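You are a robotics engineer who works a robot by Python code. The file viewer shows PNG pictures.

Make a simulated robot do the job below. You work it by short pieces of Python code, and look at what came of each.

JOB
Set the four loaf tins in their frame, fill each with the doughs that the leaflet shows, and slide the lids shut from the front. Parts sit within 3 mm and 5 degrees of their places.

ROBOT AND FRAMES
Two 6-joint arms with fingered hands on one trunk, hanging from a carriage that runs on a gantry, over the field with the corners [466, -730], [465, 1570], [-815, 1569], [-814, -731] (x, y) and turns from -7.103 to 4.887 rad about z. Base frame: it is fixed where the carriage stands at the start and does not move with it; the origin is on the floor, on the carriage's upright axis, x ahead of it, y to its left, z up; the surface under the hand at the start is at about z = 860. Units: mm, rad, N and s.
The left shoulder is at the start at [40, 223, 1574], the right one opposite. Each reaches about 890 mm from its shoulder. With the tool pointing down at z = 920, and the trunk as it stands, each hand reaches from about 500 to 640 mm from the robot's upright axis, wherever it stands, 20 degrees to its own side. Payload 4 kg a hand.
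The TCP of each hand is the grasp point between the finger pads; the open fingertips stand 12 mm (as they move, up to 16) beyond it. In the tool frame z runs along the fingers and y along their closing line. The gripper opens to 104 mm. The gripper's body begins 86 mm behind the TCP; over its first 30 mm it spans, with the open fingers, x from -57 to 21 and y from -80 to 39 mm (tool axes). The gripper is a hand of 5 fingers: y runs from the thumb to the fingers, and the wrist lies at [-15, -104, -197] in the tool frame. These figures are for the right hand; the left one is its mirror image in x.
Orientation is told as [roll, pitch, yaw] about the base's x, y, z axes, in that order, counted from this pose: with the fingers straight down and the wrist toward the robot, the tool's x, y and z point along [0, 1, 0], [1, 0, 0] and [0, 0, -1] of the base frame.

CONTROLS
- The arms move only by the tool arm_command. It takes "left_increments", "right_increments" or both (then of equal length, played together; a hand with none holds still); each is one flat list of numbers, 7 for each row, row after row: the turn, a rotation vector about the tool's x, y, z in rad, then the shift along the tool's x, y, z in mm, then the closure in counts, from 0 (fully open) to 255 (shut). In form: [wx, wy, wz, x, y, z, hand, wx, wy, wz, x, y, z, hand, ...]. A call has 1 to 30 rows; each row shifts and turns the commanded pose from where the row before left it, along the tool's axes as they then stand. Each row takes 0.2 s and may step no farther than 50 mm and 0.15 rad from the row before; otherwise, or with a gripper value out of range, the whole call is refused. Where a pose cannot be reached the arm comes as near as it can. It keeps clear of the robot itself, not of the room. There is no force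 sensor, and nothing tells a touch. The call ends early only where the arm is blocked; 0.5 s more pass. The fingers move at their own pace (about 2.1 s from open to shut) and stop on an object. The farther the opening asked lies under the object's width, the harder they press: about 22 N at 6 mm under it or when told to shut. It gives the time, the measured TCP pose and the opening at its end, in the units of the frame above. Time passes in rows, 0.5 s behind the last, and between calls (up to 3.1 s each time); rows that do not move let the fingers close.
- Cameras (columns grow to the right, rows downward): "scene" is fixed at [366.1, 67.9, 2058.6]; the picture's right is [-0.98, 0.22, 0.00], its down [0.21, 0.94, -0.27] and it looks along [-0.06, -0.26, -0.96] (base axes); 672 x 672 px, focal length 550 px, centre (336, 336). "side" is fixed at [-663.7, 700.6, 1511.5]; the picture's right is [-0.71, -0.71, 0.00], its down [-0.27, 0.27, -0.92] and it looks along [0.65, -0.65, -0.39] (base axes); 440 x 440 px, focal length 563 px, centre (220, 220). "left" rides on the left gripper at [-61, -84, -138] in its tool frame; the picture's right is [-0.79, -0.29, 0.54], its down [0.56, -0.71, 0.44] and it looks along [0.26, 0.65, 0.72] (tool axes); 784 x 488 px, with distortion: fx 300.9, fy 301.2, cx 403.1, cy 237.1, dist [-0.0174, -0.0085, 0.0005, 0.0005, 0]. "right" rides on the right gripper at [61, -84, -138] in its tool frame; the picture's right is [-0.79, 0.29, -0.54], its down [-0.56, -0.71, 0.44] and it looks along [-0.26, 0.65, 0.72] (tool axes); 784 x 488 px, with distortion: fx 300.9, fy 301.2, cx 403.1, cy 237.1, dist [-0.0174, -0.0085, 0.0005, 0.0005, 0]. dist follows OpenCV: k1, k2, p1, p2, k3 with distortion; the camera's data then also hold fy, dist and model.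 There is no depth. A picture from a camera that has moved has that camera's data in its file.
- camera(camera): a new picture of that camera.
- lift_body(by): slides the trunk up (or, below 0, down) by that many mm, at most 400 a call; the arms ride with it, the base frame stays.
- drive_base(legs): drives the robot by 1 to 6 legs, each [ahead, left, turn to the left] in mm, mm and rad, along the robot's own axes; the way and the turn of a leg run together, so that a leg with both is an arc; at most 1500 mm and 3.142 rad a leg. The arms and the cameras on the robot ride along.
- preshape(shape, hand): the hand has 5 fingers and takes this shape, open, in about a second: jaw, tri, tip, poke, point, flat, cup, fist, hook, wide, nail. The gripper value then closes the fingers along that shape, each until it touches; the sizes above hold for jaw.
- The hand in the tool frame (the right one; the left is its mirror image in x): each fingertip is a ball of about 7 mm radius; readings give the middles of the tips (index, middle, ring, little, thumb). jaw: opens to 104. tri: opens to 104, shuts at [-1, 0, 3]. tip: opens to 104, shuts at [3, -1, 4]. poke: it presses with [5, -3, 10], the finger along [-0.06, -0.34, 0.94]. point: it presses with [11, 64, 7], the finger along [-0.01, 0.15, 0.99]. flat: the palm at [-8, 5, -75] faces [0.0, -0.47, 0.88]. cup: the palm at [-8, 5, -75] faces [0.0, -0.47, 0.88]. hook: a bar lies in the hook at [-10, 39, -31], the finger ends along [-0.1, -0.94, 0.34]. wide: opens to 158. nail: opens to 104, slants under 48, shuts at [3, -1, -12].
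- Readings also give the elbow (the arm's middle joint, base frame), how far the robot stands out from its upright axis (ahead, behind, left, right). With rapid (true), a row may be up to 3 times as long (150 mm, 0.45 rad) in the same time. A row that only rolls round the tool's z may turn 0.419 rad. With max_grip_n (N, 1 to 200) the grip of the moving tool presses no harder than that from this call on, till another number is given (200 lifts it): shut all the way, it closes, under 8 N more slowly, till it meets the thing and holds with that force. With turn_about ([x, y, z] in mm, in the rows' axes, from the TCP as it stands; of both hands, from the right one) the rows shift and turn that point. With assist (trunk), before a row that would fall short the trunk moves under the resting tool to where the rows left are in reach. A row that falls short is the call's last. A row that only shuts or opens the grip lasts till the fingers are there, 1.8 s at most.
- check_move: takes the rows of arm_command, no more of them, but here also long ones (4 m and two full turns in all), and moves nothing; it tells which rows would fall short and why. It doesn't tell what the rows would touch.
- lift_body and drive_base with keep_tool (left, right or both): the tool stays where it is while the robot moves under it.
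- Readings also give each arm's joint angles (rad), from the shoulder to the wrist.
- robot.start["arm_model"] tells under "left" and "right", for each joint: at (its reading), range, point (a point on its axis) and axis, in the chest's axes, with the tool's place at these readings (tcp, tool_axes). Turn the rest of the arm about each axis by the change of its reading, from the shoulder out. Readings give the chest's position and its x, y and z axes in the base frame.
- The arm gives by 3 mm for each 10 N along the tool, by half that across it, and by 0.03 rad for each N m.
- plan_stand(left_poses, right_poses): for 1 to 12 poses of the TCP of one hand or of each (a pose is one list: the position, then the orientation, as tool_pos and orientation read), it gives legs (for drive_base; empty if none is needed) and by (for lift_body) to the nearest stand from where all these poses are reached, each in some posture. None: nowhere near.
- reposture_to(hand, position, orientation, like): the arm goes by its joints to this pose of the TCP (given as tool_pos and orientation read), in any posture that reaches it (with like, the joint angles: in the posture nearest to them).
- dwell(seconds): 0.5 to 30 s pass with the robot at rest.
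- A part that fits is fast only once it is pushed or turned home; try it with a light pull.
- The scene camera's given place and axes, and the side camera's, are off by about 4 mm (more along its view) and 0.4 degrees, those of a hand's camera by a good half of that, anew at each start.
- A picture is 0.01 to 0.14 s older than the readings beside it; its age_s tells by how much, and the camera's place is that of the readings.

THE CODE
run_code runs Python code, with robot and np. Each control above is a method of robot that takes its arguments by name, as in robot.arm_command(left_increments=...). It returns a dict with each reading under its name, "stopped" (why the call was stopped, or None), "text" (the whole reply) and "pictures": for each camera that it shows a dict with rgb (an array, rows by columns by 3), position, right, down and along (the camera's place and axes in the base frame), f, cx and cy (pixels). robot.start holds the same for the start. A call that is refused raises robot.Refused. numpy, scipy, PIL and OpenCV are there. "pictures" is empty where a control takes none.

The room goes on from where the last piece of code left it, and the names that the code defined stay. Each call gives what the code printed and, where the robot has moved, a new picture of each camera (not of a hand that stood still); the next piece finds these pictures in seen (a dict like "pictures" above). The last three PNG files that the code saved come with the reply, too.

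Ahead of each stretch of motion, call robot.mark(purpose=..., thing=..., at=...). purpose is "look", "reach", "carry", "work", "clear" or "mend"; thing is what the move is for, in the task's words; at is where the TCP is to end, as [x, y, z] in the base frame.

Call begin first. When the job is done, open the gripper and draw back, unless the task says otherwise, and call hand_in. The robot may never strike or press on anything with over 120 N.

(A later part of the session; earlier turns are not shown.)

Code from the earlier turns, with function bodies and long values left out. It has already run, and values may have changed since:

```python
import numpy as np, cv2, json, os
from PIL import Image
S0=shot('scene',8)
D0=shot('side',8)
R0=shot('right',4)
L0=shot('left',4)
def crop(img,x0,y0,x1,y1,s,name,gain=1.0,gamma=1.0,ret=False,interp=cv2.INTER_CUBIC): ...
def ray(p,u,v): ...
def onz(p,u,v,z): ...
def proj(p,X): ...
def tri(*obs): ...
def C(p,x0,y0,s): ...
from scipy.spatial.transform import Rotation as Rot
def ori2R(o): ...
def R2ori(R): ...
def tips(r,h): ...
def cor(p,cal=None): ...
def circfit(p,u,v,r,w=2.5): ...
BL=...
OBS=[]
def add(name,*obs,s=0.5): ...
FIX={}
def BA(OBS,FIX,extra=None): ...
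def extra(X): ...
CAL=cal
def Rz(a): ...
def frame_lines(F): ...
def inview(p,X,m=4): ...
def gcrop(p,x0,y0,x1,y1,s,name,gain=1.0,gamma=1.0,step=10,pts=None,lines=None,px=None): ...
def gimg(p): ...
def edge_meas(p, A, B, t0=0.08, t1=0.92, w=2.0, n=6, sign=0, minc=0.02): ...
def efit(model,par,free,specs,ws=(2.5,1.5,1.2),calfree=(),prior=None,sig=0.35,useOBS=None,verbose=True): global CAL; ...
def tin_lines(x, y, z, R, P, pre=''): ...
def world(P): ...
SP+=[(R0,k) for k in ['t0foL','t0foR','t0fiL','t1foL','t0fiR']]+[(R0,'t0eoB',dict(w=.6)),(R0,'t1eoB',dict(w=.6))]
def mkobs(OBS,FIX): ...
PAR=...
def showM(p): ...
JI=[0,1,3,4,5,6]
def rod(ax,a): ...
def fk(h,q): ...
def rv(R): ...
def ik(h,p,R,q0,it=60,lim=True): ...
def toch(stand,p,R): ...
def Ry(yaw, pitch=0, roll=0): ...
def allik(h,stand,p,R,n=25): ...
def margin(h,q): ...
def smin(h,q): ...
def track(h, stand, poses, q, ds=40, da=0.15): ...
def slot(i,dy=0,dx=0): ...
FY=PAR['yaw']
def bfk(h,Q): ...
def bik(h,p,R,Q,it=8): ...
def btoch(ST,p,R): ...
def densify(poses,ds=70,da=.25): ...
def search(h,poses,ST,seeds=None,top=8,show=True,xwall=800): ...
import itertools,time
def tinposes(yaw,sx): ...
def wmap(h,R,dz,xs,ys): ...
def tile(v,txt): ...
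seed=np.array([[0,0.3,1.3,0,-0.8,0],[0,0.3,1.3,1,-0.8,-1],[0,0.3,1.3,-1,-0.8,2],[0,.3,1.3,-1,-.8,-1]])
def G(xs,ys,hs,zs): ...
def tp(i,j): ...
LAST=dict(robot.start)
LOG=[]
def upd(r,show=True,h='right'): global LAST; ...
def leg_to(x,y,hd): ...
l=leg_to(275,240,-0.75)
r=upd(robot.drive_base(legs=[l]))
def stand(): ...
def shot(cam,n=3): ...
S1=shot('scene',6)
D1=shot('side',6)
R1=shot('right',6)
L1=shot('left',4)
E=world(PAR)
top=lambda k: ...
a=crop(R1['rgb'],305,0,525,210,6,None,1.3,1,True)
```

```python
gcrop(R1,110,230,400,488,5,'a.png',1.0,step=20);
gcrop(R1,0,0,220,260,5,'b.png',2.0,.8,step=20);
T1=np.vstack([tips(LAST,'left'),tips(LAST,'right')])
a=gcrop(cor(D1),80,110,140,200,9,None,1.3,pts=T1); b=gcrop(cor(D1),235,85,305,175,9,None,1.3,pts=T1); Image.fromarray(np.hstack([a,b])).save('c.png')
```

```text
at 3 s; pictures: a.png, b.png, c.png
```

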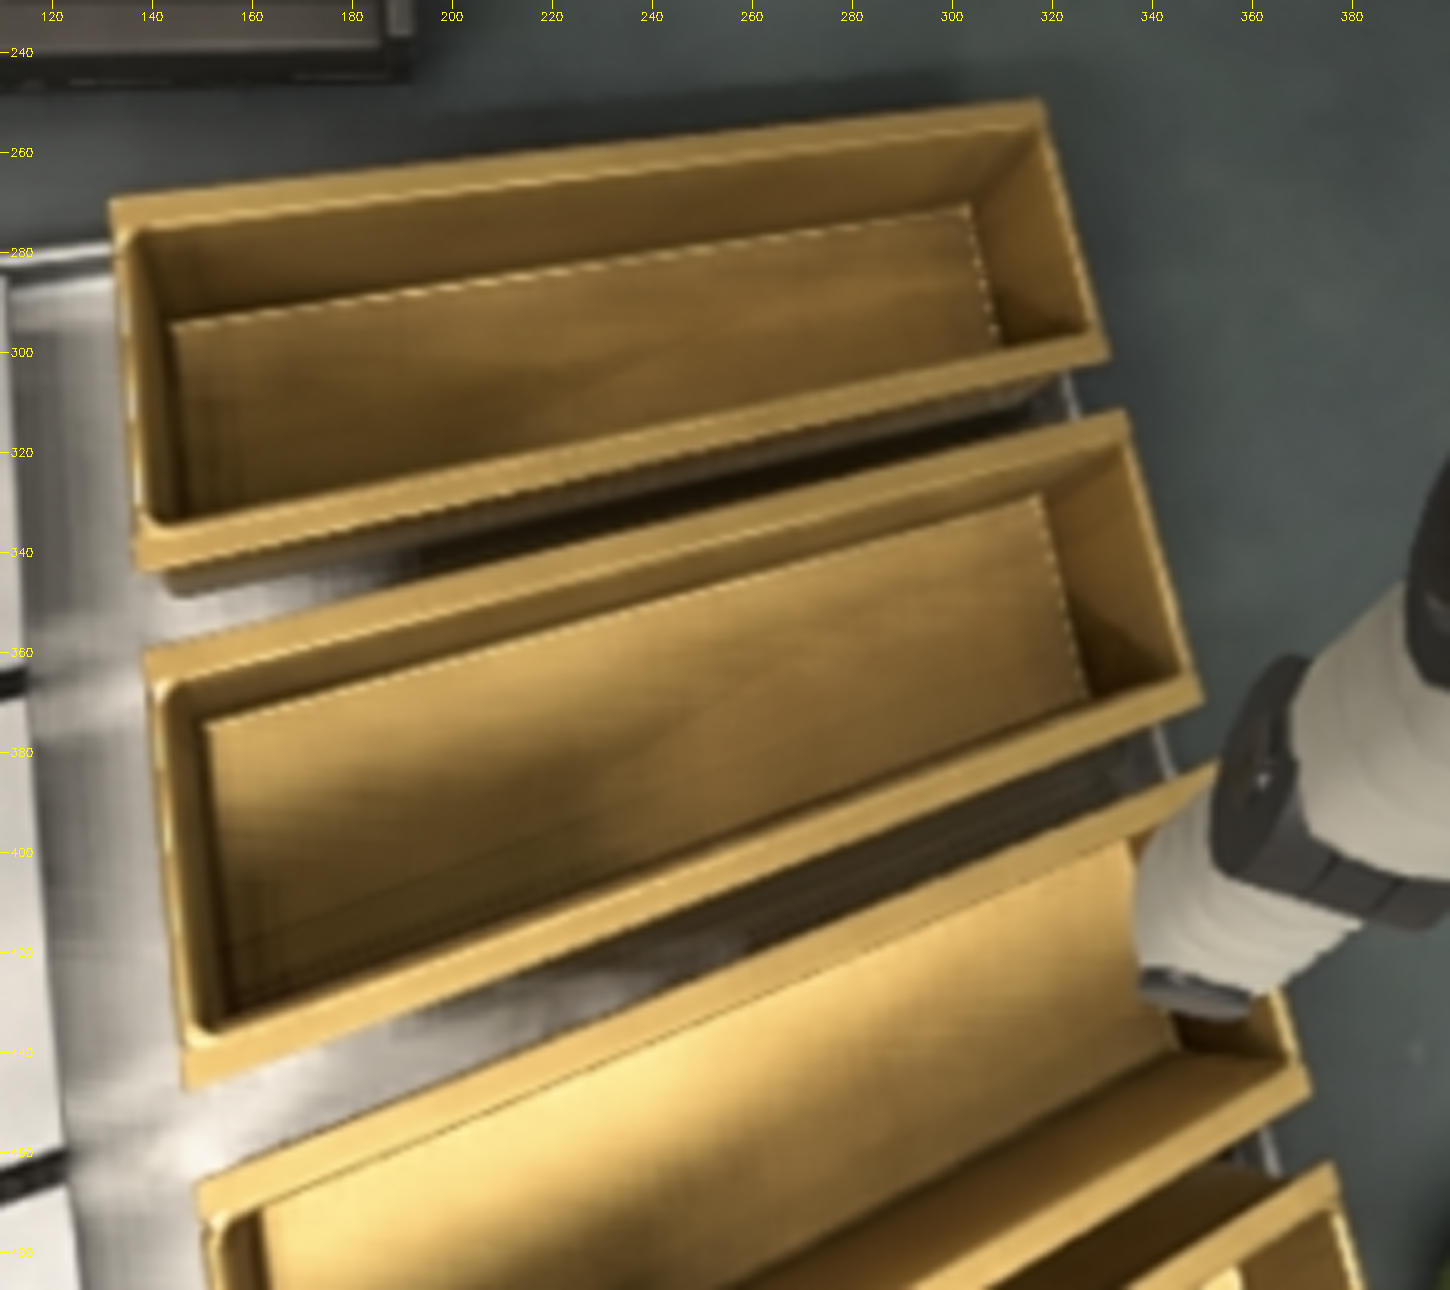

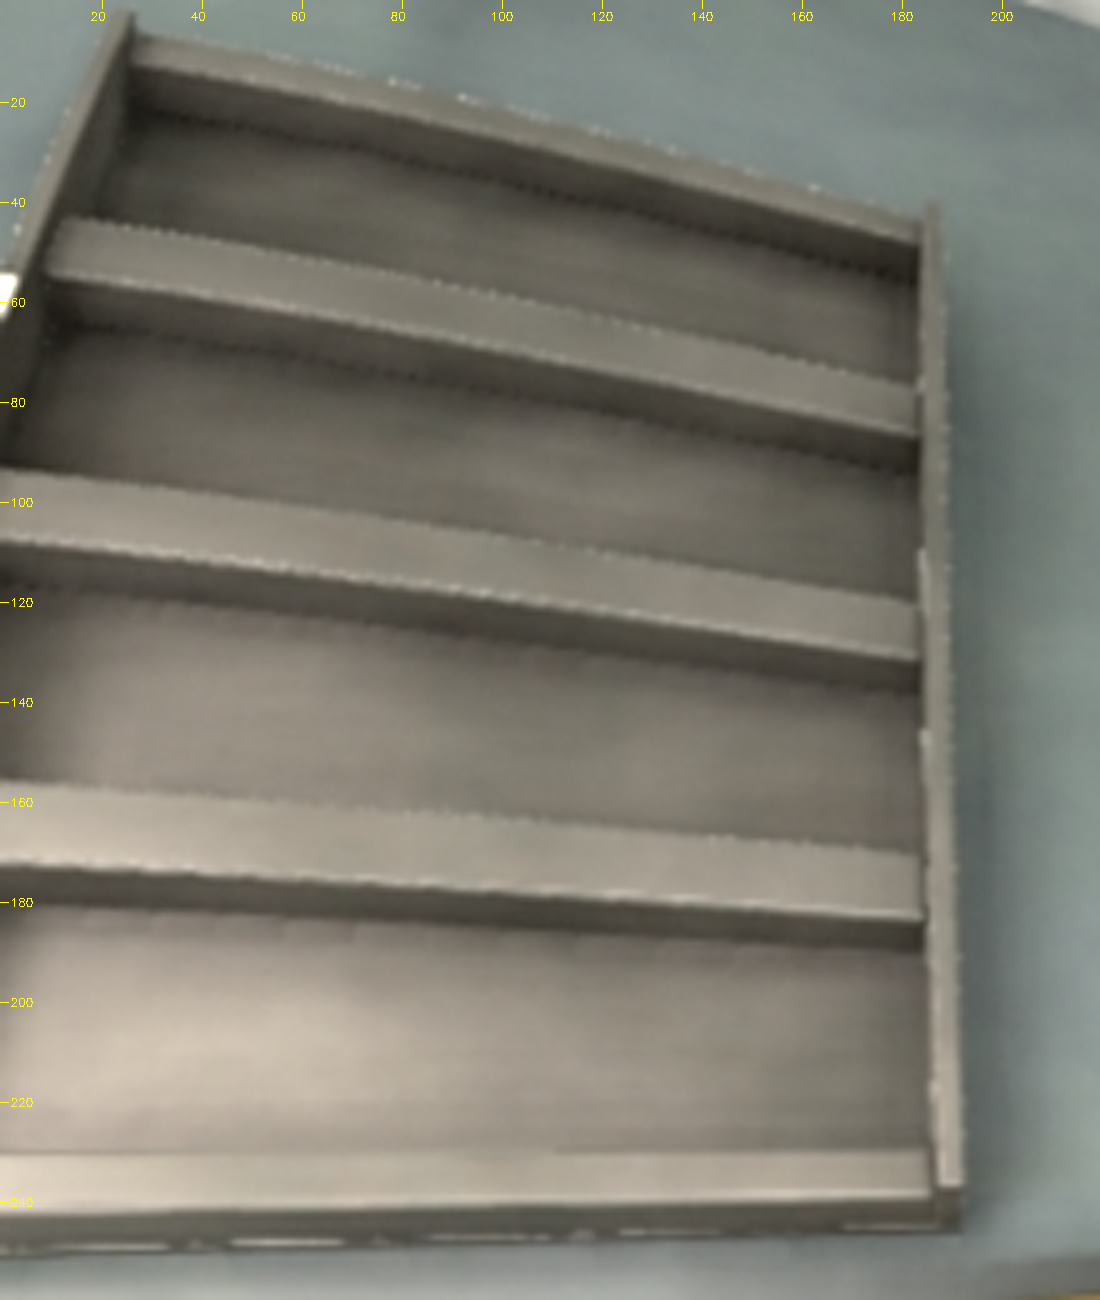

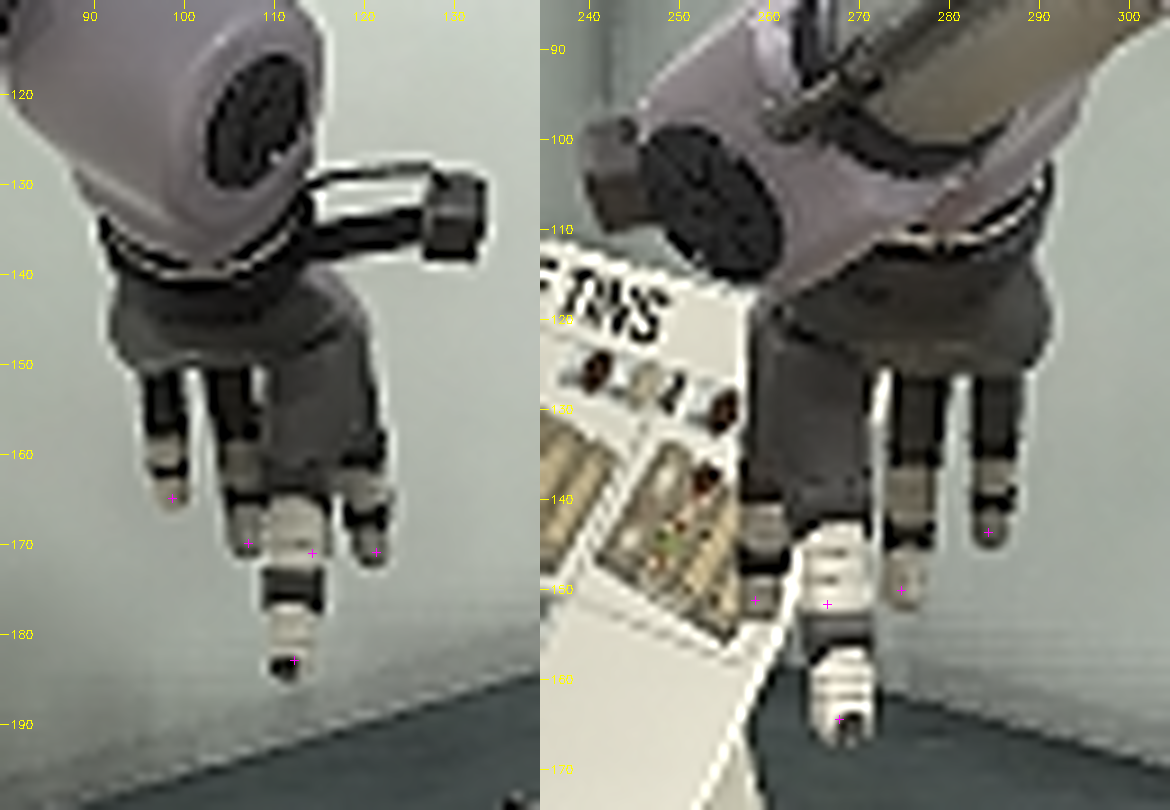

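```python
r1t=C(R1,110,230,5); r1f=C(R1,0,0,5); l1f=C(L1,400,230,3.5)
add('t1 FL',r1t(108,200));add('t1 BL',r1t(1043,97));add('t1 BR',r1t(1111,359));add('t1 FR',r1t(133,573))
add('t2 FL',r1t(142,651));add('t2 BL',r1t(1125,408));add('t2 BR',r1t(1205,702));add('t2 FR',r1t(184,1095))
add('t3 FL',r1t(193,1185));add('t3 BR',r1t(1313,1097));add('t4 BL',r1t(1332,1161))
add('fBL',r1f(940,204),l1f(331,56),s=.7); add('fBR',r1f(963,1187),s=.7); add('fFL',r1f(123,10),s=1)
add('d1FL',r1f(60,217),s=1);add('d1FR',r1f(44,277),s=1)
rl=C(R1,0,0,3); add('lfBR',rl(973,614),s=1); add('lfBL',rl(936,122),(L1,455,88.5),s=1); add('lfTR',(R1,517.5,117.5),s=1)
d1a=C(D1,80,110,9); d1b=C(D1,235,85,9)
for i,uv in [(0,(371,550)),(2,(247,541)),(3,(168,494)),(4,(287,659))]: FIX['l1t%d'%i]=T1[i]; add('l1t%d'%i,d1a(*uv),s=.5)
for i,uv in [(0,(760-540,600)),(2,(905-540,592)),(3,(991-540,531)),(4,(843-540,722))]: FIX['r1t%d'%i]=T1[5+i]; add('r1t%d'%i,d1b(*uv),s=.5)
CALe=dict(CAL)
(cal,X),s=BA(OBS,FIX,extra)
print(cal,np.sqrt(np.mean(s.fun**2)))
for k in ['t1 FL','t1 BL','t1 BR','t1 FR','t4 FR','t4 BR','t4 FRb','fBL','fBR','fFL','G1','G0','k1']: print(k,X[k])
nm={id(S0):'S0',id(D0):'D0',id(R0):'R0',id(L0):'L0',id(R1):'R1',id(L1):'L1',id(D1):'D1'}
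for n,p,u,v,sg in OBS:
    e=proj(cor(p,cal),X[n])[0]-[u,v]
    if p['cam'] in('right','left') or np.abs(e).max()>.7: print(nm[id(p)],n,e,end='; ')
```

```text
{'scene': array([-4.99, -1.91,  3.86,  1.81,  0.99, -8.43]), 'side': array([-1.16,  4.23, -2.2 , -2.65, -2.17,  3.21]), 'left': array([ 1.1 , -0.09,  0.13,  1.1 , -1.31,  5.02]), 'right': array([-0.22,  0.54, -1.6 ,  2.17,  0.94, -0.09])} 0.5590723731139956
t1 FL [ 321.31 -220.62  921.68]
t1 BL [ 322.06 -395.27  921.67]
t1 BR [ 256.12 -395.37  921.58]
t1 FR [ 255.74 -220.56  921.65]
t4 FR [  19.98 -221.05  921.58]
t4 BR [  20.43 -395.4   921.65]
t4 FRb [  25.89 -222.3   866.48]
fBL [ 691.38 -293.45  887.53]
fBR [ 366.1  -271.56  887.41]
fFL [ 703.56 -108.69  887.35]
G1 [ -39.26 -300.23  881.28]
G0 [  17.89 -450.28  878.1 ]
k1 [288.36 -47.5  894.27]
S0 fBL [-0.93 -0.19]; R0 fBL [ 0.08 -0.19]; L0 fBL [-0.38  0.19]; R0 fFL [-1.11 -0.25]; L0 fFL [ 0.46 -0.88]; R0 fBR [-0.5   0.21]; R0 d1FL [-0.32 -0.25]; L0 d1FL [-0.49  0.55]; R0 d1FR [-0.3   0.43]; L0 d1FR [-0.28  0.36]; R0 d2FL [ 0.19 -0.04]; L0 d2FL [-0.03  0.11]; R0 d2FR [-0.31  0.04]; L0 d2FR [ 0.05 -0.16]; R0 t1 BL [0.1  0.12]; R0 t1 BR [-0.17  0.42]; R0 t2 BL [-0.23  0.19]; D0 lfBL [-1.13  0.58]; S0 lfBR [-0.58 -1.02]; D0 lfBR [-0.82  0.52]; R0 lfBR [-0.65 -0.4 ]; S0 rt4 [ 1.17 -0.96]; S0 rt0 [ 1.5  -0.07]; R1 t1 FL [0.14 0.03]; R1 t1 BL [-0.12  0.26]; R1 t1 BR [ 0.13 -0.58]; R1 t1 FR [0.13 0.11]; R1 t2 FL [ 0.1  -0.02]; R1 t2 BL [ 0.02 -0.5 ]; R1 t2 BR [0.02 0.05]; R1 t2 FR [ 0.07 -0.03]; R1 t3 FL [ 0.08 -0.02]; R1 t3 BR [-0.03 -0.04]; R1 t4 BL [-0.05 -0.11]; R1 fBL [0.49 0.59]; L1 fBL [ 0.54 -0.05]; R1 fBR [ 0.12 -0.31]; R1 fFL [-0.71  0.01]; R1 d1FL [ 2.21 -0.23]; R1 d1FR [ 0.67 -0.66]; R1 lfBR [0.75 0.36]; R1 lfBL [0.09 0.17]; L1 lfBL [ 0.14 -0.49]; R1 lfTR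 [-0.06  0.16]; D1 l1t4 [0.93 0.04];
at 3 s; pictures: none, as the robot has not moved
```

```python
CAL=cal
PAR.update(cx=535,cy=-190,tx=288.7,ty=-308,tz=921.6,tl=174.7,zt=887.5,zd=881,zb=862,zf=867,W=186,t=4.5,L=326,slot=60,pitch=80,yaw=-.066,tp=78.3)
SP2=[sp for sp in SP if not (sp[1] in('roB','roF') and sp[0] in (L0,)) ] if False else [sp for sp in SP if not (sp[1] in('roB','roF') and sp[0]['cam'] in('left','right'))]
for k in ['riB','roB','eoL','eoR']+['s%s%d'%(n,i) for n in 'LR' for i in range(4)]: SP2.append((R1,k,dict(w=.8)))
SP2+=[(R1,'riF',dict(t0=.75,t1=.97,n=3))]+[(R1,'sfL%d'%i,dict(w=.8)) for i in range(4)]
for k in ['riB','eoL','sL0','sR0','sL1','sR1','sL2']: SP2.append((L1,k,dict(n=8,w=1.2,t1=.92 if k in('riB','sR0','sL1','sR1','sL2') else .5)))
for i in range(2): SP2+=[(R1,'t%d'%i+k,dict(n=4)) for k in ['foL','foR','eoB','eoF','fiR']]
SP2+=[(R1,'t2foL',dict(t0=.3)),(R1,'t2foR')]
SP2+=[(S1,'riF',dict(t0=.02,t1=.25,n=3)),(S1,'roF',dict(t0=.02,t1=.25,n=3))]
OB2=[o for o in OBS if o[0] in BL or o[0] in FIX or o[0][:2]=='lf' or o[0][0]=='k']
PAR=efit(world,PAR,['cx','cy','yaw','L','W','zt','zd','zb','zf','t','slot','pitch','tw','tl','th','bw','tx','tp','ty','tz','tyaw'],SP2,ws=(2.2,1.5,1.2),calfree=list(CAL),useOBS=mkobs(OB2,FIX))
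print(CAL)
E=world(PAR)
gcrop(cor(R1),0,0,400,488,3,'a.png',1.5,.8,step=20,lines=[v for k,v in E.items() if top(k)]);
gcrop(cor(L1),400,230,784,488,3.5,'b.png',2.2,.8,step=20,lines=[v for k,v in E.items() if top(k)]);
gcrop(cor(L0),470,70,784,488,3,'c.png',2.2,0.8,step=20,lines=[v for k,v in E.items() if top(k)]);
```

```text
n 551 rms 0.3 med 0.15
{'cx': (535.7, 0.3), 'cy': (-190.0, 0.2), 'yaw': (-0.063, 0.0021), 'L': (327.8, 0.7), 'W': (183.0, 0.6), 'zt': (890.9, 0.7), 'zd': (880.6, 0.6), 'zb': (862.1, 0.7), 'zf': (866.5, 0.7), 't': (3.3, 0.2), 'slot': (60.7, 0.2), 'pitch': (80.4, 0.2), 'tw': (66.6, 0.2), 'tl': (174.3, 0.4), 'th': (57.1, 0.6), 'bw': (56.8, 0.2), 'tx': (288.8, 0.4), 'tp': (78.3, 0.2), 'ty': (-307.3, 0.4), 'tz': (921.7, 0.6), 'tyaw': (0.0036, 0.0022)}
{'scene': array([ -6.33,  -1.49,   5.63,   1.06,   0.35, -11.46]), 'side': array([-0.47,  5.36, -1.78, -4.84, -1.01,  3.23]), 'left': array([ 3.08, -2.15,  1.4 ,  0.33, -1.06,  6.57]), 'right': array([ 3.66, -0.55, -2.45,  2.18,  2.07, -0.46])}
at 3 s; pictures: a.png, b.png, c.png
```

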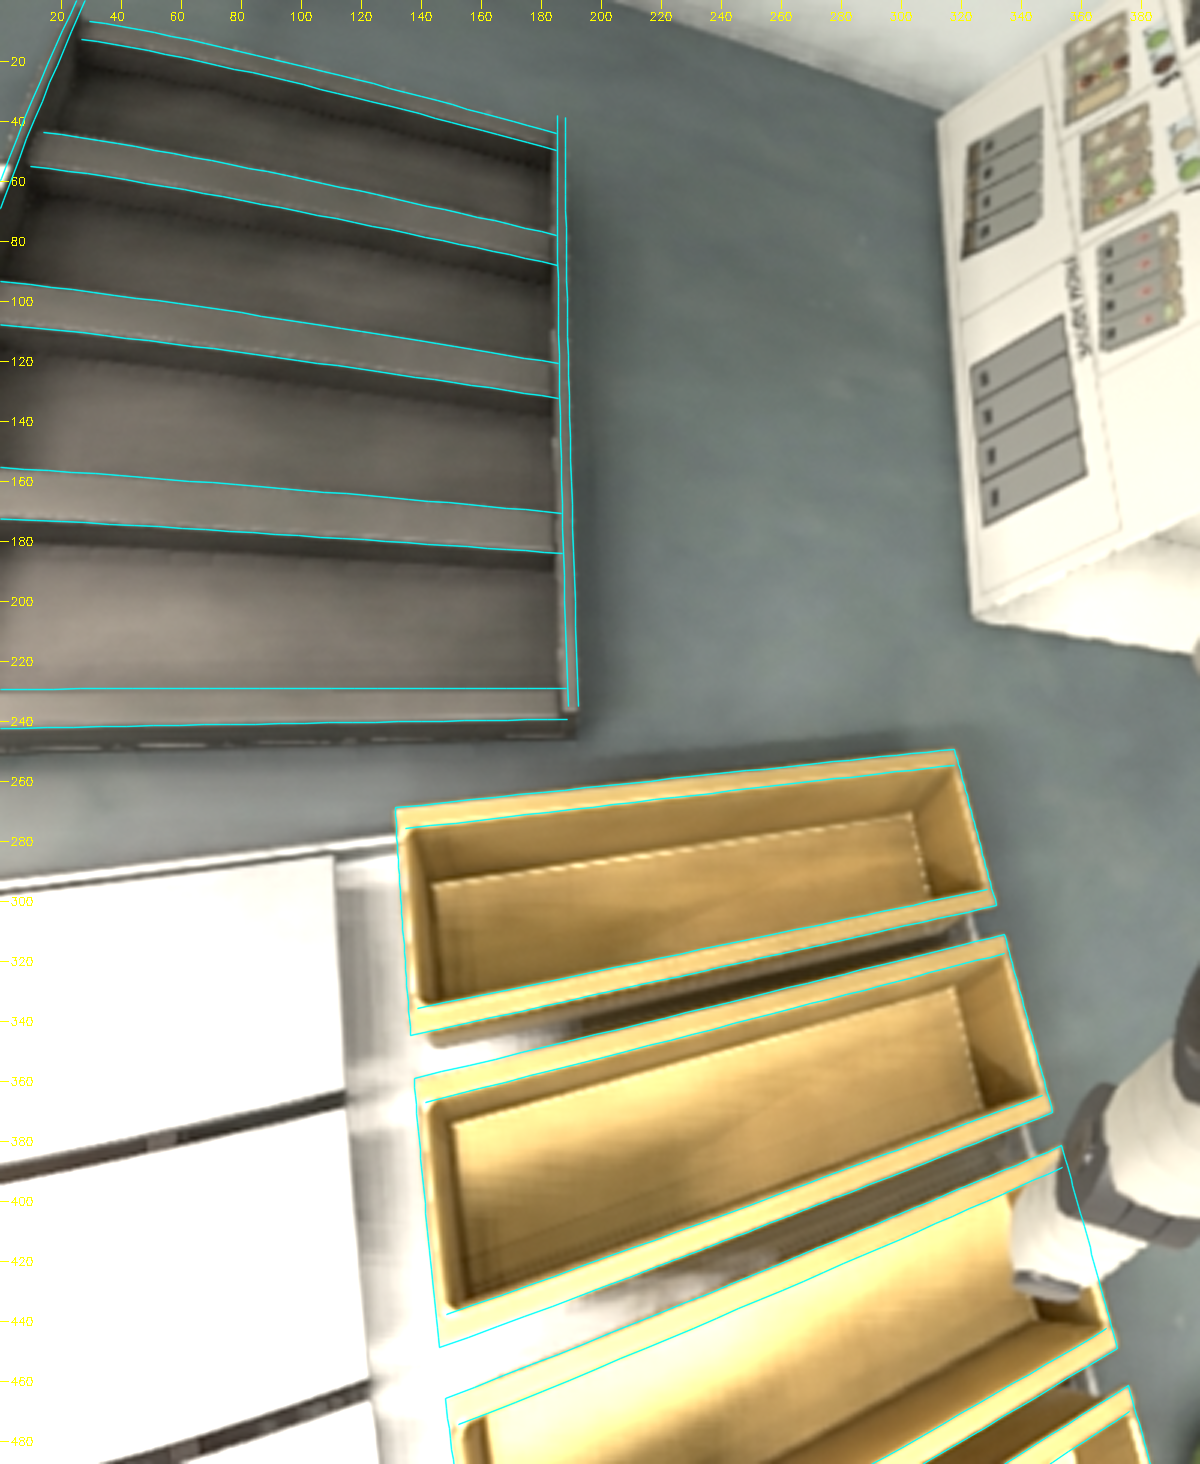

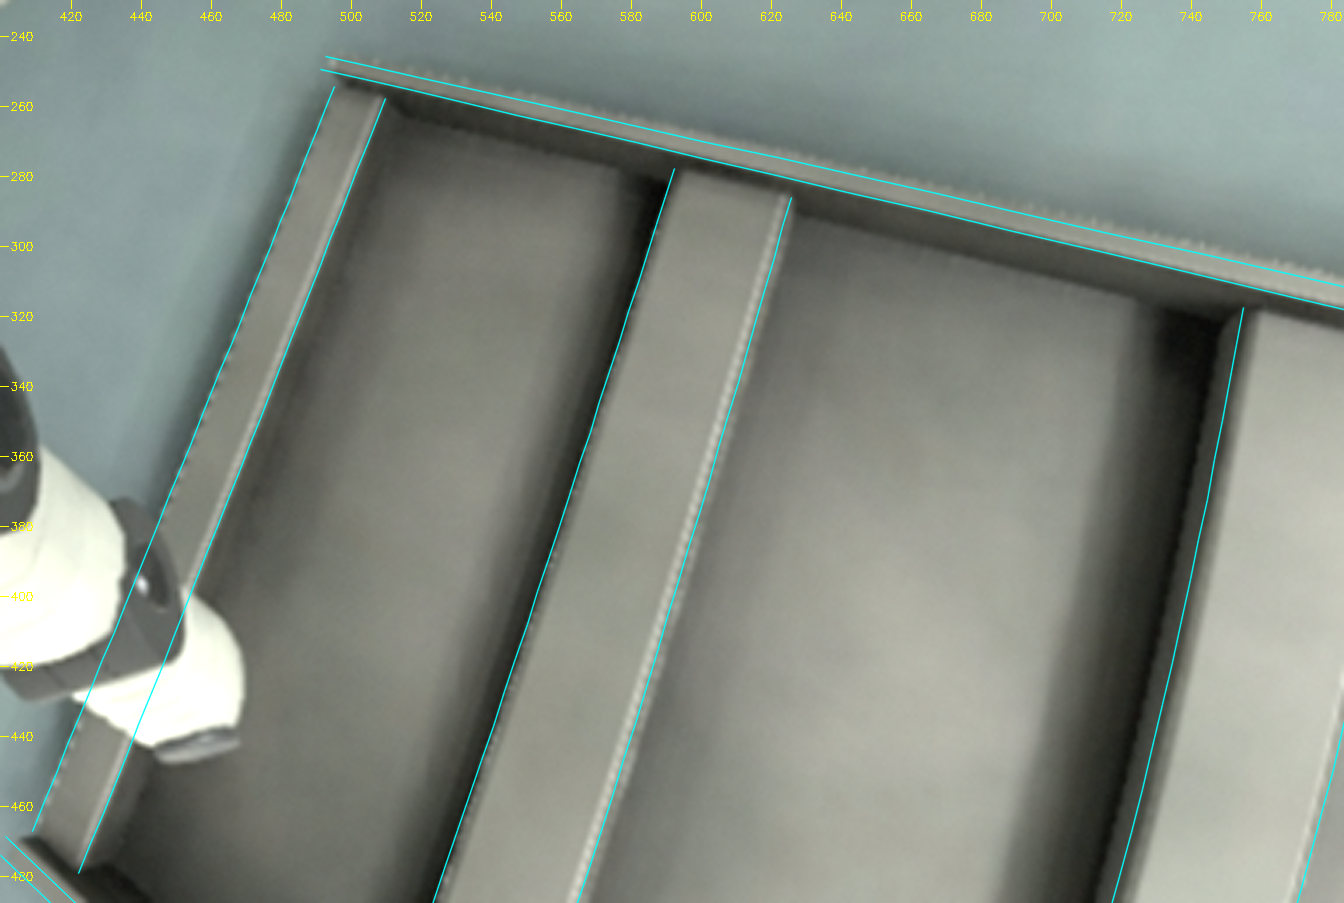

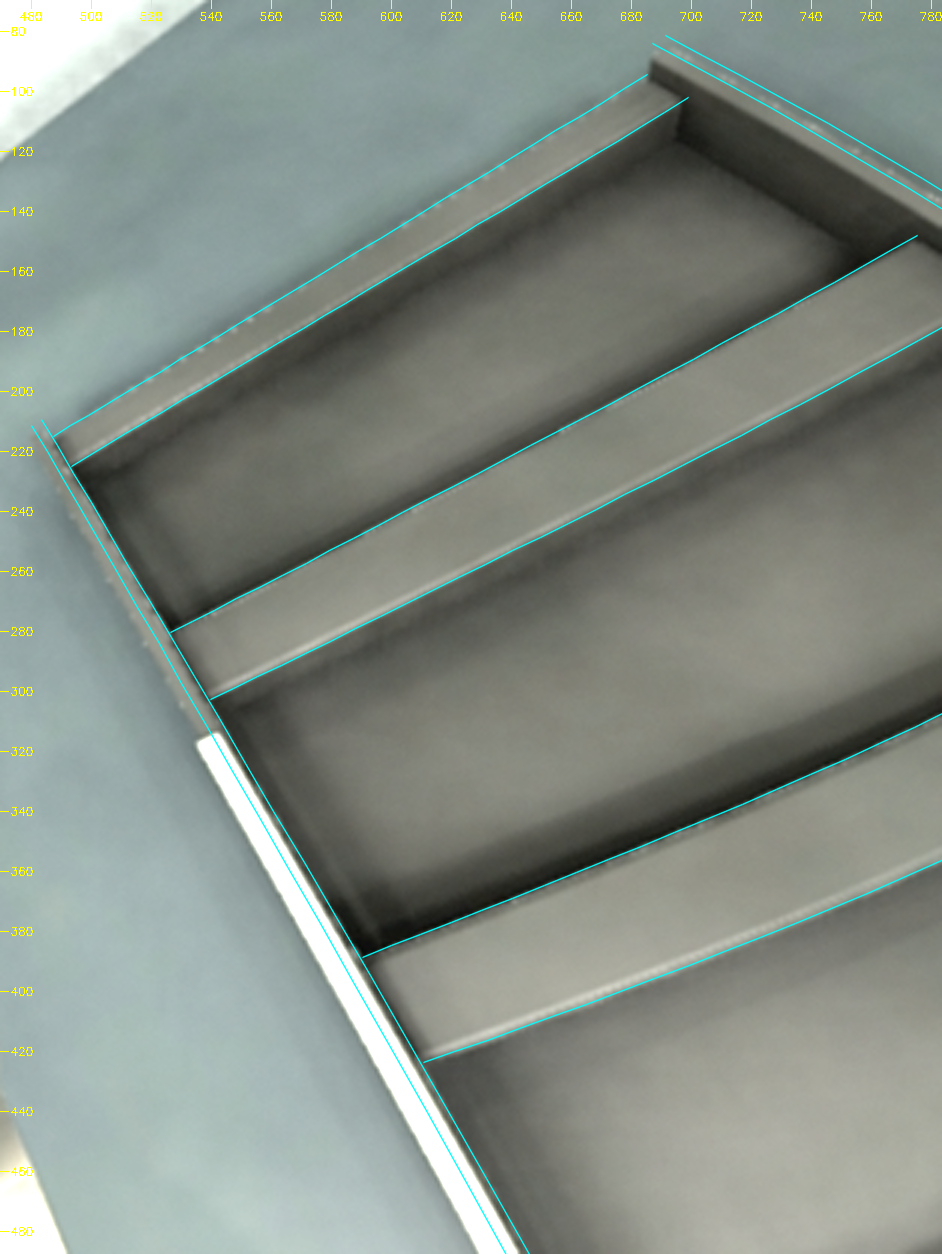

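```python
def cnt(w): return float(np.clip(round(255*(1-w/104.)),0,255))
GRIP={'left':0.,'right':0.}
def pose(h): return np.array(LAST[h+'_tool_pos'],float),ori2R(LAST[h+'_orientation'])
def mkpath(p0,R0_,wps,acc=14.,n=None):
    # wps: (pos, R, mm per row, corner radius at that point); returns poses, one a row
    P=[np.array(p0,float)]+[np.array(w[0],float) for w in wps]; Rs=[R0_]+[w[1] for w in wps]; V=[w[2] for w in wps]; Rr=[0]+[w[3] if len(w)>3 else 0 for w in wps]; Rr[-1]=0
    Ws=[rv(a.T@b) for a,b in zip(Rs[:-1],Rs[1:])]
    Ls=[max(np.linalg.norm(b-a),np.linalg.norm(w)*330,1e-3) for a,b,w in zip(P[:-1],P[1:],Ws)]
    def at(i,f): return P[i]+(P[i+1]-P[i])*f,Rs[i]@Rot.from_rotvec(Ws[i]*f).as_matrix()
    S=[]
    cut=[0]+[min(Rr[i],Ls[i-1]*(.5 if Rr[i-1] else 1),Ls[i]*(.5 if Rr[i+1] else 1)) for i in range(1,len(P)-1)]+[0]
    for i in range(len(Ls)):
        f0,f1=cut[i]/Ls[i],1-cut[i+1]/Ls[i]
        for f in np.linspace(f0,f1,max(2,int((f1-f0)*Ls[i]/2)+1)): S.append((*at(i,f),V[i]))
        if cut[i+1]>0:
            a,Ra=at(i,f1); b,Rb=at(i+1,cut[i+1]/Ls[i+1]); c,Rc=P[i+1],Rs[i+1]; wa,wb=rv(Rc.T@Ra),rv(Rc.T@Rb)
            for t in np.linspace(0,1,int(cut[i+1])+3)[1:-1]: S.append(((1-t)**2*a+2*t*(1-t)*c+t*t*b,Rc@Rot.from_rotvec((1-t)**2*wa+t*t*wb).as_matrix(),V[i]*(1-t)+V[i+1]*t))
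    pp=np.array([s[0] for s in S]); RR=Rot.from_matrix(np.array([s[1] for s in S])); v=np.array([s[2] for s in S],float)
    ds=np.maximum(np.linalg.norm(np.diff(pp,axis=0),axis=1),330*(RR[:-1].inv()*RR[1:]).magnitude())+1e-6
    v[0]=min(v[0],5);v[-1]=min(v[-1],3)
    for i in range(1,len(v)): v[i]=min(v[i],np.sqrt(v[i-1]**2+2*acc*ds[i-1]))
    for i in range(len(v)-2,-1,-1): v[i]=min(v[i],np.sqrt(v[i+1]**2+2*acc*ds[i]))
    t=np.r_[0,np.cumsum(ds*2/(v[1:]+v[:-1]))]; N=max(int(np.ceil(t[-1]-1e-6)),n or 1); tt=np.minimum(np.arange(1,N+1)*t[-1]/N,t[-1])
    from scipy.spatial.transform import Slerp
    return list(zip(np.stack([np.interp(tt,t,pp[:,k]) for k in range(3)],1),Slerp(t,RR)(tt).as_matrix()))
def torows(p,R,poses,g):
    out=[]; g=np.broadcast_to(g,len(poses))
    for (q,Q),gg in zip(poses,g):
        out.append([*rv(R.T@Q),*(R.T@(q-p)),gg]); p,R=q,Q
    return np.array(out,float)
def simul(h,poses):
    q=np.array(LAST[h+'_joint angles'])[JI]; st=stand(); we=0;wm=9;ws=1e9;dq=0
    for p,R in poses:
        qn,e=ik(h,*toch(st,p,R),q,it=25); dq=max(dq,abs(qn-q).max()); q=qn; we=max(we,e);wm=min(wm,margin(h,q));ws=min(ws,smin(h,q))
    print('sim',h,'rows',len(poses),'err %.1f margin %.2f smin %.0f dq %.2f'%(we,wm,ws,dq),q); return we
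PAR.update(pitch=80.,tp=78.1,zt=887.5,W=186.,t=4.5)
pL,RL=pose('left'); pR,RR_=pose('right'); st=stand()
park=np.array([st[0],st[1],0])+Rz(st[2])@[260,310,1060]
PR=mkpath(pR,RR_,[([54.2-27,-307.7,975],Ry(0),40,30),([54.2-27,-307.7,950],Ry(0),20)])
for yw in (-.5,-.8,-1.1):
    PL=mkpath(pL,RL,[(pL+Rz(st[2])@[-70,50,50],Ry(st[2]-.15),40,60),(park,Ry(st[2]+yw),45)]); simul('left',PL)
simul('right',PR)
```

```text
sim left rows 15 err 345.2 margin 0.00 smin 44 dq 0.32 [-0.7   1.2   2.24  2.86  0.6  -2.87]
sim left rows 15 err 400.8 margin 0.00 smin 0 dq 0.32 [-0.87  1.67  2.14  2.86  0.2  -2.96]
sim left rows 15 err 450.3 margin 0.00 smin 2 dq 2.08 [-1.15  2.3   2.23  2.09  0.56 -1.  ]
sim right rows 10 err 0.0 margin 0.24 smin 11 dq 0.89 [-0.51  0.97  1.19  2.08 -0.81 -1.77]
at 3 s; pictures: none, as the robot has not moved
```

```python
for rel in ([260,310,1060],[260,330,1120],[300,380,1080],[200,450,1050]):
  park=np.array([st[0],st[1],0])+Rz(st[2])@rel
  for yw in (0,.5,1.,1.5):
    PL=mkpath(pL,RL,[(pL+Rz(st[2])@[-70,50,50],Ry(st[2]+yw*.15),40,60),(park,Ry(st[2]+yw),45)]); print(rel,yw,end=' '); simul('left',PL)
q=np.array(LAST['right_joint angles'])[JI]
for p,R in PR:
    q,e=ik('right',*toch(st,p,R),q); print(p,q,round(smin('right',q)))
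```

```text
[260, 310, 1060] 0 sim left rows 15 err 202.7 margin 0.00 smin 43 dq 0.32 [-0.71  0.93  2.25  2.86  0.82 -2.38]
[260, 310, 1060] 0.5 sim left rows 15 err 83.8 margin 0.00 smin 42 dq 0.32 [-0.66  0.63  2.28  2.86  1.14 -2.11]
[260, 310, 1060] 1.0 sim left rows 15 err 0.0 margin 0.02 smin 42 dq 0.32 [-0.56  0.36  2.28  2.84  1.47 -1.91]
[260, 310, 1060] 1.5 sim left rows 15 err 2.7 margin 0.00 smin 41 dq 0.32 [-0.42  0.19  2.23  2.66  1.78 -1.67]
[260, 330, 1120] 0 sim left rows 15 err 231.6 margin 0.00 smin 42 dq 0.33 [-0.8   1.36  2.41  2.86  0.87 -1.89]
[260, 330, 1120] 0.5 sim left rows 15 err 141.5 margin 0.00 smin 44 dq 0.33 [-0.67  0.99  2.46  2.86  1.31 -1.83]
[260, 330, 1120] 1.0 sim left rows 15 err 66.8 margin 0.00 smin 43 dq 0.33 [-0.53  0.62  2.44  2.86  1.68 -1.77]
[260, 330, 1120] 1.5 sim left rows 15 err 4.2 margin 0.00 smin 43 dq 0.33 [-0.38  0.39  2.38  2.83  2.   -1.63]
[300, 380, 1080] 0 sim left rows 15 err 264.2 margin 0.00 smin 45 dq 0.33 [-0.68  1.27  2.17  2.86  0.7  -2.16]
[300, 380, 1080] 0.5 sim left rows 15 err 170.4 margin 0.00 smin 44 dq 0.33 [-0.59  1.    2.23  2.86  1.13 -1.9 ]
[300, 380, 1080] 1.0 sim left rows 15 err 108.9 margin 0.00 smin 44 dq 0.33 [-0.45  0.72  2.21  2.86  1.52 -1.74]
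[300, 380, 1080] 1.5 sim left rows 15 err 50.9 margin 0.00 smin 43 dq 0.33 [-0.29  0.53  2.14  2.86  1.85 -1.53]
[200, 450, 1050] 0 sim left rows 18 err 346.0 margin 0.00 smin 7 dq 0.51 [-1.06  1.67  2.33  2.15  0.75 -0.72]
[200, 450, 1050] 0.5 sim left rows 18 err 130.5 margin 0.00 smin 43 dq 0.32 [-1.04  1.31  2.14  2.86  0.85 -1.29]
[200, 450, 1050] 1.0 sim left rows 18 err 112.6 margin 0.00 smin 43 dq 0.32 [-0.85  1.1   2.18  2.86  1.23 -1.26]
[200, 450, 1050] 1.5 sim left rows 18 err 155.7 margin 0.00 smin 42 dq 0.32 [-0.66  0.93  2.17  2.86  1.62 -1.1 ]
[ 205.44 -344.71 1106.36] [-0.75  1.14  1.98  0.35 -0.5   0.8 ] 28
[ 189.25 -341.35 1094.42] [-0.82  1.18  1.94  0.35 -0.37  0.78] 22
[ 164.74 -336.26 1076.36] [-0.88  1.2   1.87  0.43 -0.23  0.63] 20
[ 137.71 -330.65 1056.44] [-0.91  1.21  1.83  0.77 -0.14  0.21] 20
[ 110.68 -325.03 1036.52] [-0.9   1.3   1.78  1.66 -0.13 -0.68] 11
[  83.65 -319.42 1016.6 ] [-0.81  1.25  1.61  2.19 -0.33 -1.34] 27
[  56.62 -313.81  996.68] [-0.72  1.16  1.47  2.23 -0.53 -1.57] 50
[  34.49 -309.21  976.84] [-0.63  1.07  1.32  2.19 -0.69 -1.71] 70
[  27.78 -307.82  958.41] [-0.55  1.    1.23  2.11 -0.78 -1.76] 70
[  27.2 -307.7  950. ] [-0.51  0.97  1.19  2.08 -0.81 -1.77] 68
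at 3 s; pictures: none, as the robot has not moved
```

```python
def simq(h,poses,q=None,st=None):
    q=np.array(LAST[h+'_joint angles'])[JI] if q is None else q; st=st or stand(); we=0;wm=9;ws=1e9;dq=0
    for p,R in poses:
        qn,e=ik(h,*toch(st,p,R),q,it=25); dq=max(dq,abs(qn-q).max()); q=qn; we=max(we,e);wm=min(wm,margin(h,q));ws=min(ws,smin(h,q))
    return we,wm,ws,dq,q
res=[]
for x,y,z,yw in itertools.product([60,130,200],[-340,-280,-220],[990,1040],[-.75,-.4,0]):
    P_=mkpath(pR,RR_,[([x,y,z],Ry(yw),40,80),([27.2,-307.7,975],Ry(0),40,25),([27.2,-307.7,950],Ry(0),20)]); o=simq('right',P_); res.append((round(o[3],2),len(P_),(x,y,z,yw),round(o[0],1),round(o[1],2),round(o[2]),o[4]))
res.sort(key=lambda r:r[0]); [print(r) for r in res[:8]]
for rel in ([300,180,1030],[280,220,1030],[260,200,1000],[330,150,1050]):
  park=np.array([st[0],st[1],0])+Rz(st[2])@rel
  for yw in (.6,.9,1.2):
    PL=mkpath(pL,RL,[(pL+Rz(st[2])@[-70,30,35],Ry(st[2]+yw*.2),40,60),(park,Ry(st[2]+yw),45)]); print(rel,yw,end=' '); simul('left',PL)
```

```text
(np.float64(0.19), 13, (130, -220, 1040, -0.75), np.float64(0.6), np.float64(0.12), 0, array([-0.44,  0.82,  0.78, -0.95,  0.97,  0.95]))
(np.float64(0.29), 13, (200, -280, 990, 0), np.float64(0.0), np.float64(0.45), 35, array([-0.51,  0.97,  1.19,  2.08, -0.81, -1.77]))
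(np.float64(0.29), 13, (200, -220, 990, 0), np.float64(0.0), np.float64(0.44), 35, array([-0.51,  0.97,  1.19,  2.08, -0.81, -1.77]))
(np.float64(0.31), 13, (200, -340, 1040, 0), np.float64(0.0), np.float64(0.44), 33, array([-0.51,  0.97,  1.19,  2.08, -0.81, -1.77]))
(np.float64(0.32), 13, (200, -340, 990, 0), np.float64(0.0), np.float64(0.46), 36, array([-0.51,  0.97,  1.19,  2.08, -0.81, -1.77]))
(np.float64(0.33), 13, (200, -280, 1040, 0), np.float64(0.0), np.float64(0.43), 32, array([-0.51,  0.97,  1.19,  2.08, -0.81, -1.77]))
(np.float64(0.35), 14, (200, -220, 1040, 0), np.float64(0.0), np.float64(0.33), 31, array([-0.51,  0.97,  1.19,  2.08, -0.81, -1.77]))
(np.float64(0.37), 10, (200, -340, 990, -0.4), np.float64(0.0), np.float64(0.48), 43, array([-0.51,  0.97,  1.19,  2.08, -0.81, -1.77]))
[300, 180, 1030] 0.6 sim left rows 12 err 0.0 margin 0.01 smin 42 dq 0.32 [-0.54 -0.16  2.15  2.66  1.05 -2.54]
[300, 180, 1030] 0.9 sim left rows 12 err 19.8 margin 0.00 smin 41 dq 0.32 [-0.51 -0.3   2.14  2.42  1.14 -2.31]
[300, 180, 1030] 1.2 sim left rows 12 err 48.2 margin 0.00 smin 41 dq 0.32 [-0.45 -0.4   2.1   2.23  1.28 -2.06]
[280, 220, 1030] 0.6 sim left rows 13 err 0.0 margin 0.01 smin 42 dq 0.32 [-0.58  0.04  2.19  2.77  1.09 -2.42]
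[280, 220, 1030] 0.9 sim left rows 13 err 9.2 margin 0.00 smin 41 dq 0.32 [-0.55 -0.11  2.19  2.55  1.21 -2.23]
[280, 220, 1030] 1.2 sim left rows 13 err 30.0 margin 0.00 smin 41 dq 0.31 [-0.49 -0.22  2.16  2.37  1.36 -2.02]
[260, 200, 1000] 0.6 sim left rows 13 err 0.0 margin 0.01 smin 42 dq 0.32 [-0.63 -0.06  2.11  2.69  0.96 -2.42]
[260, 200, 1000] 0.9 sim left rows 13 err 14.1 margin 0.00 smin 41 dq 0.32 [-0.6  -0.19  2.11  2.47  1.08 -2.19]
[260, 200, 1000] 1.2 sim left rows 13 err 37.0 margin 0.00 smin 41 dq 0.31 [-0.54 -0.29  2.08  2.3   1.23 -1.96]
[330, 150, 1050] 0.6 sim left rows 11 err 6.2 margin 0.00 smin 42 dq 0.32 [-0.48 -0.31  2.15  2.58  1.07 -2.65]
[330, 150, 1050] 0.9 sim left rows 11 err 41.3 margin 0.00 smin 42 dq 0.32 [-0.44 -0.4   2.12  2.31  1.14 -2.39]
[330, 150, 1050] 1.2 sim left rows 12 err 77.9 margin 0.00 smin 41 dq 0.32 [-0.37 -0.4   2.08  2.11  1.27 -2.13]
at 3 s; pictures: none, as the robot has not moved
```

```python
best=None
for vy,vf,y,yw in itertools.product([40,70,100],[.1,.25,.4],[230,250,270],[.7,.85,1.]):
    park=np.array([st[0],st[1],0])+Rz(st[2])@[270,y,1030]
    P_=mkpath(pL,RL,[(pL+Rz(st[2])@[-70,vy,35],Ry(st[2]+yw*vf),40,60),(park,Ry(st[2]+yw),45)]); o=simq('left',P_)
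    if o[0]<.5 and (best is None or o[1]>best[0]): best=(o[1],P_,(vy,vf,y,yw),o)
print(best[2:]); PL=best[1]
PR=mkpath(pR,RR_,[([185,-330,1000],Ry(-.4),40,80),([27.4,-307.8,968],Ry(0),40,20),([27.4,-307.8,948],Ry(0),20)],n=len(PL)); simul('right',PR)
while len(PL)<len(PR): PL.append(PL[-1])
rl_=torows(pL,RL,PL,0); rr_=torows(pR,RR_,PR,cnt(26))
print(np.abs(rr_).max(0),np.abs(rl_).max(0))
print(robot.check_move(left_increments=rl_.ravel().tolist(),right_increments=rr_.ravel().tolist())['text'])
```

```text
((100, 0.1, 230, 1.0), (np.float64(0.03214336219684689), np.float64(0.07827779401021584), np.float64(40.311359654457014), np.float64(0.30077750072592296), array([-0.55, -0.1 ,  2.2 ,  2.52,  1.27, -2.14])))
sim right rows 13 err 0.0 margin 0.46 smin 37 dq 0.32 [-0.5   0.96  1.18  2.07 -0.81 -1.77]
[  0.     0.     0.09   4.6   28.23  24.72 191.  ] [ 0.    0.    0.12 42.49 30.23 10.3   0.  ]
left hand would fall short: row 1, 2, 3, 4, 5, 6, 7, 8, 9, 10, 11, 12, 13 (row 1: the arm would meet the robot's body; short by 9.0 mm and 0.0 rad; another posture of the arm reaches the last pose; with assist the robot looks for a place from which the rows are in reach)
left fingertips at the last pose, as now bent (base frame): [[689.0, 225.0, 1027.0], [685.0, 246.0, 1026.0], [680.0, 266.0, 1030.0], [670.0, 288.0, 1048.0], [573.0, 207.0, 1028.0]]
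right fingertips at the last pose, as now bent (base frame): [[85.0, -297.0, 945.0], [86.0, -318.0, 944.0], [86.0, -339.0, 948.0], [82.0, -363.0, 966.0], [-32.0, -308.0, 946.0]]
at 3 s; pictures: scene, side
```

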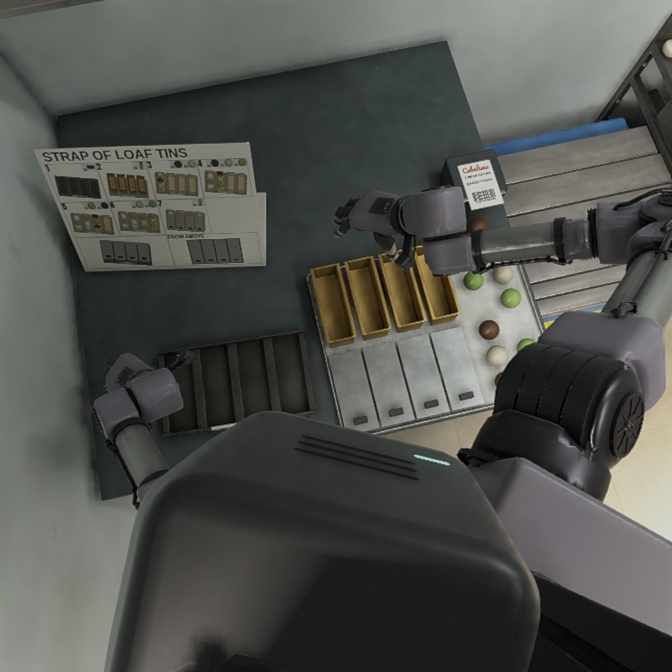

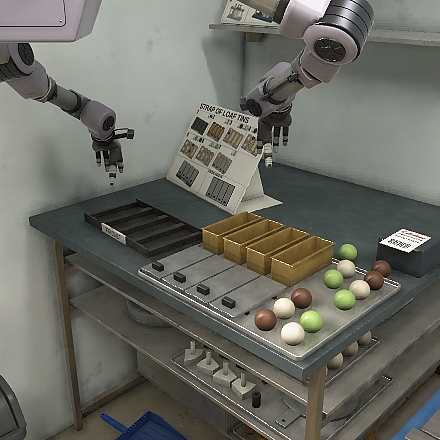

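```python
def chk(h,rows): 
    t=robot.check_move(**{h+'_increments':np.array(rows).ravel().tolist()})['text']; return t.split('\n')[0][:260] if 'fall short' in t.split('\n')[0] and 'would fall short' in t else 'OK '+t.split('\n')[0][:50]
CAND={}
for vx,vy,vf,y,yw in [(-20,130,.1,270,1.0),(-10,160,.3,290,1.15),(0,150,.35,300,1.2),(-30,200,.5,310,1.2)]:
    park=np.array([st[0],st[1],0])+Rz(st[2])@[280,y,1030]
    P_=mkpath(pL,RL,[(pL+Rz(st[2])@[vx,vy,15],Ry(st[2]+yw*vf),40,80),(park,Ry(st[2]+yw),45)]); CAND[vx,vy]=P_
    print((vx,vy,vf,y,yw),simq('left',P_),chk('left',torows(pL,RL,P_,0)))
for j in range(4):
    s=slot(j,0,-27)
    P_=PR+[(np.array([27,-308,975.]),Ry(0)),(np.array([*s,975]),Ry(FY)),(np.array([*s,905]),Ry(FY))]
    print(j,s,chk('right',torows(pR,RR_,P_,0)))
```

```text
(-20, 130, 0.1, 270, 1.0) (np.float64(0.03603187239626046), np.float64(0.0607179483584801), np.float64(31.08455545951908), np.float64(0.22513870631279426), array([-0.51,  0.1 ,  2.18,  2.67,  1.35, -2.05])) left hand would fall short: row 2, 3, 4, 5, 6, 7, 8, 9, 10, 11, 12, 13, 14 (row 2: the arm would meet the robot's body; short by 25.0 mm and 0.017 rad; another posture of the arm reaches the last pose; with assist the robot looks for a place from which the row
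(-10, 160, 0.3, 290, 1.15) (np.float64(0.045179866170758726), np.float64(0.08353716473154865), np.float64(27.02090992229862), np.float64(0.19616651054865158), array([-0.47,  0.15,  2.16,  2.67,  1.46, -1.91])) left hand would fall short: row 2, 3, 4, 5, 6, 7, 8, 9, 10, 11, 12, 13, 14, 15 (row 2: the arm would meet the robot's body; short by 21.0 mm and 0.052 rad; another posture of the arm reaches the last pose; with assist the robot looks for a place from which the
(0, 150, 0.35, 300, 1.2) (np.float64(0.03071299015601348), np.float64(0.08262418521504022), np.float64(25.11758644116335), np.float64(0.18240967673544345), array([-0.45,  0.18,  2.15,  2.69,  1.5 , -1.86])) left hand would fall short: row 2, 3, 4, 5, 6, 7, 8, 9, 10, 11, 12, 13, 14, 15 (row 2: joint 3 at its end (1 is at the shoulder); short by 14.0 mm and 0.035 rad; another posture of the arm reaches the last pose; with assist the robot looks for a place from whi
(-30, 200, 0.5, 310, 1.2) (np.float64(0.038462383406241446), np.float64(0.08127086053287214), np.float64(28.817950485841738), np.float64(0.21277340705124842), array([-0.45,  0.23,  2.14,  2.72,  1.51, -1.83])) left hand would fall short: row 2, 3, 4, 5, 6, 7, 8, 9, 10, 11, 12, 13, 14, 15 (row 2: joint 3 at its end (1 is at the shoulder); short by 22.0 mm and 0.07 rad; another posture of the arm reaches the last pose; with assist the robot looks for a place from whic
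0 [ 628.49 -195.82] right hand would fall short: row 15, 16 (row 15: the arm would meet the robot's body; short by 42.0 mm and 0.0 rad; another posture of the arm reaches the last pose; with assist the robot looks for a place from which the rows are in reach)
1 [ 548.65 -190.78] OK every row is in reach
2 [ 468.81 -185.74] OK every row is in reach
3 [ 388.97 -180.71] OK every row is in reach
at 3 s; pictures: scene, side
```

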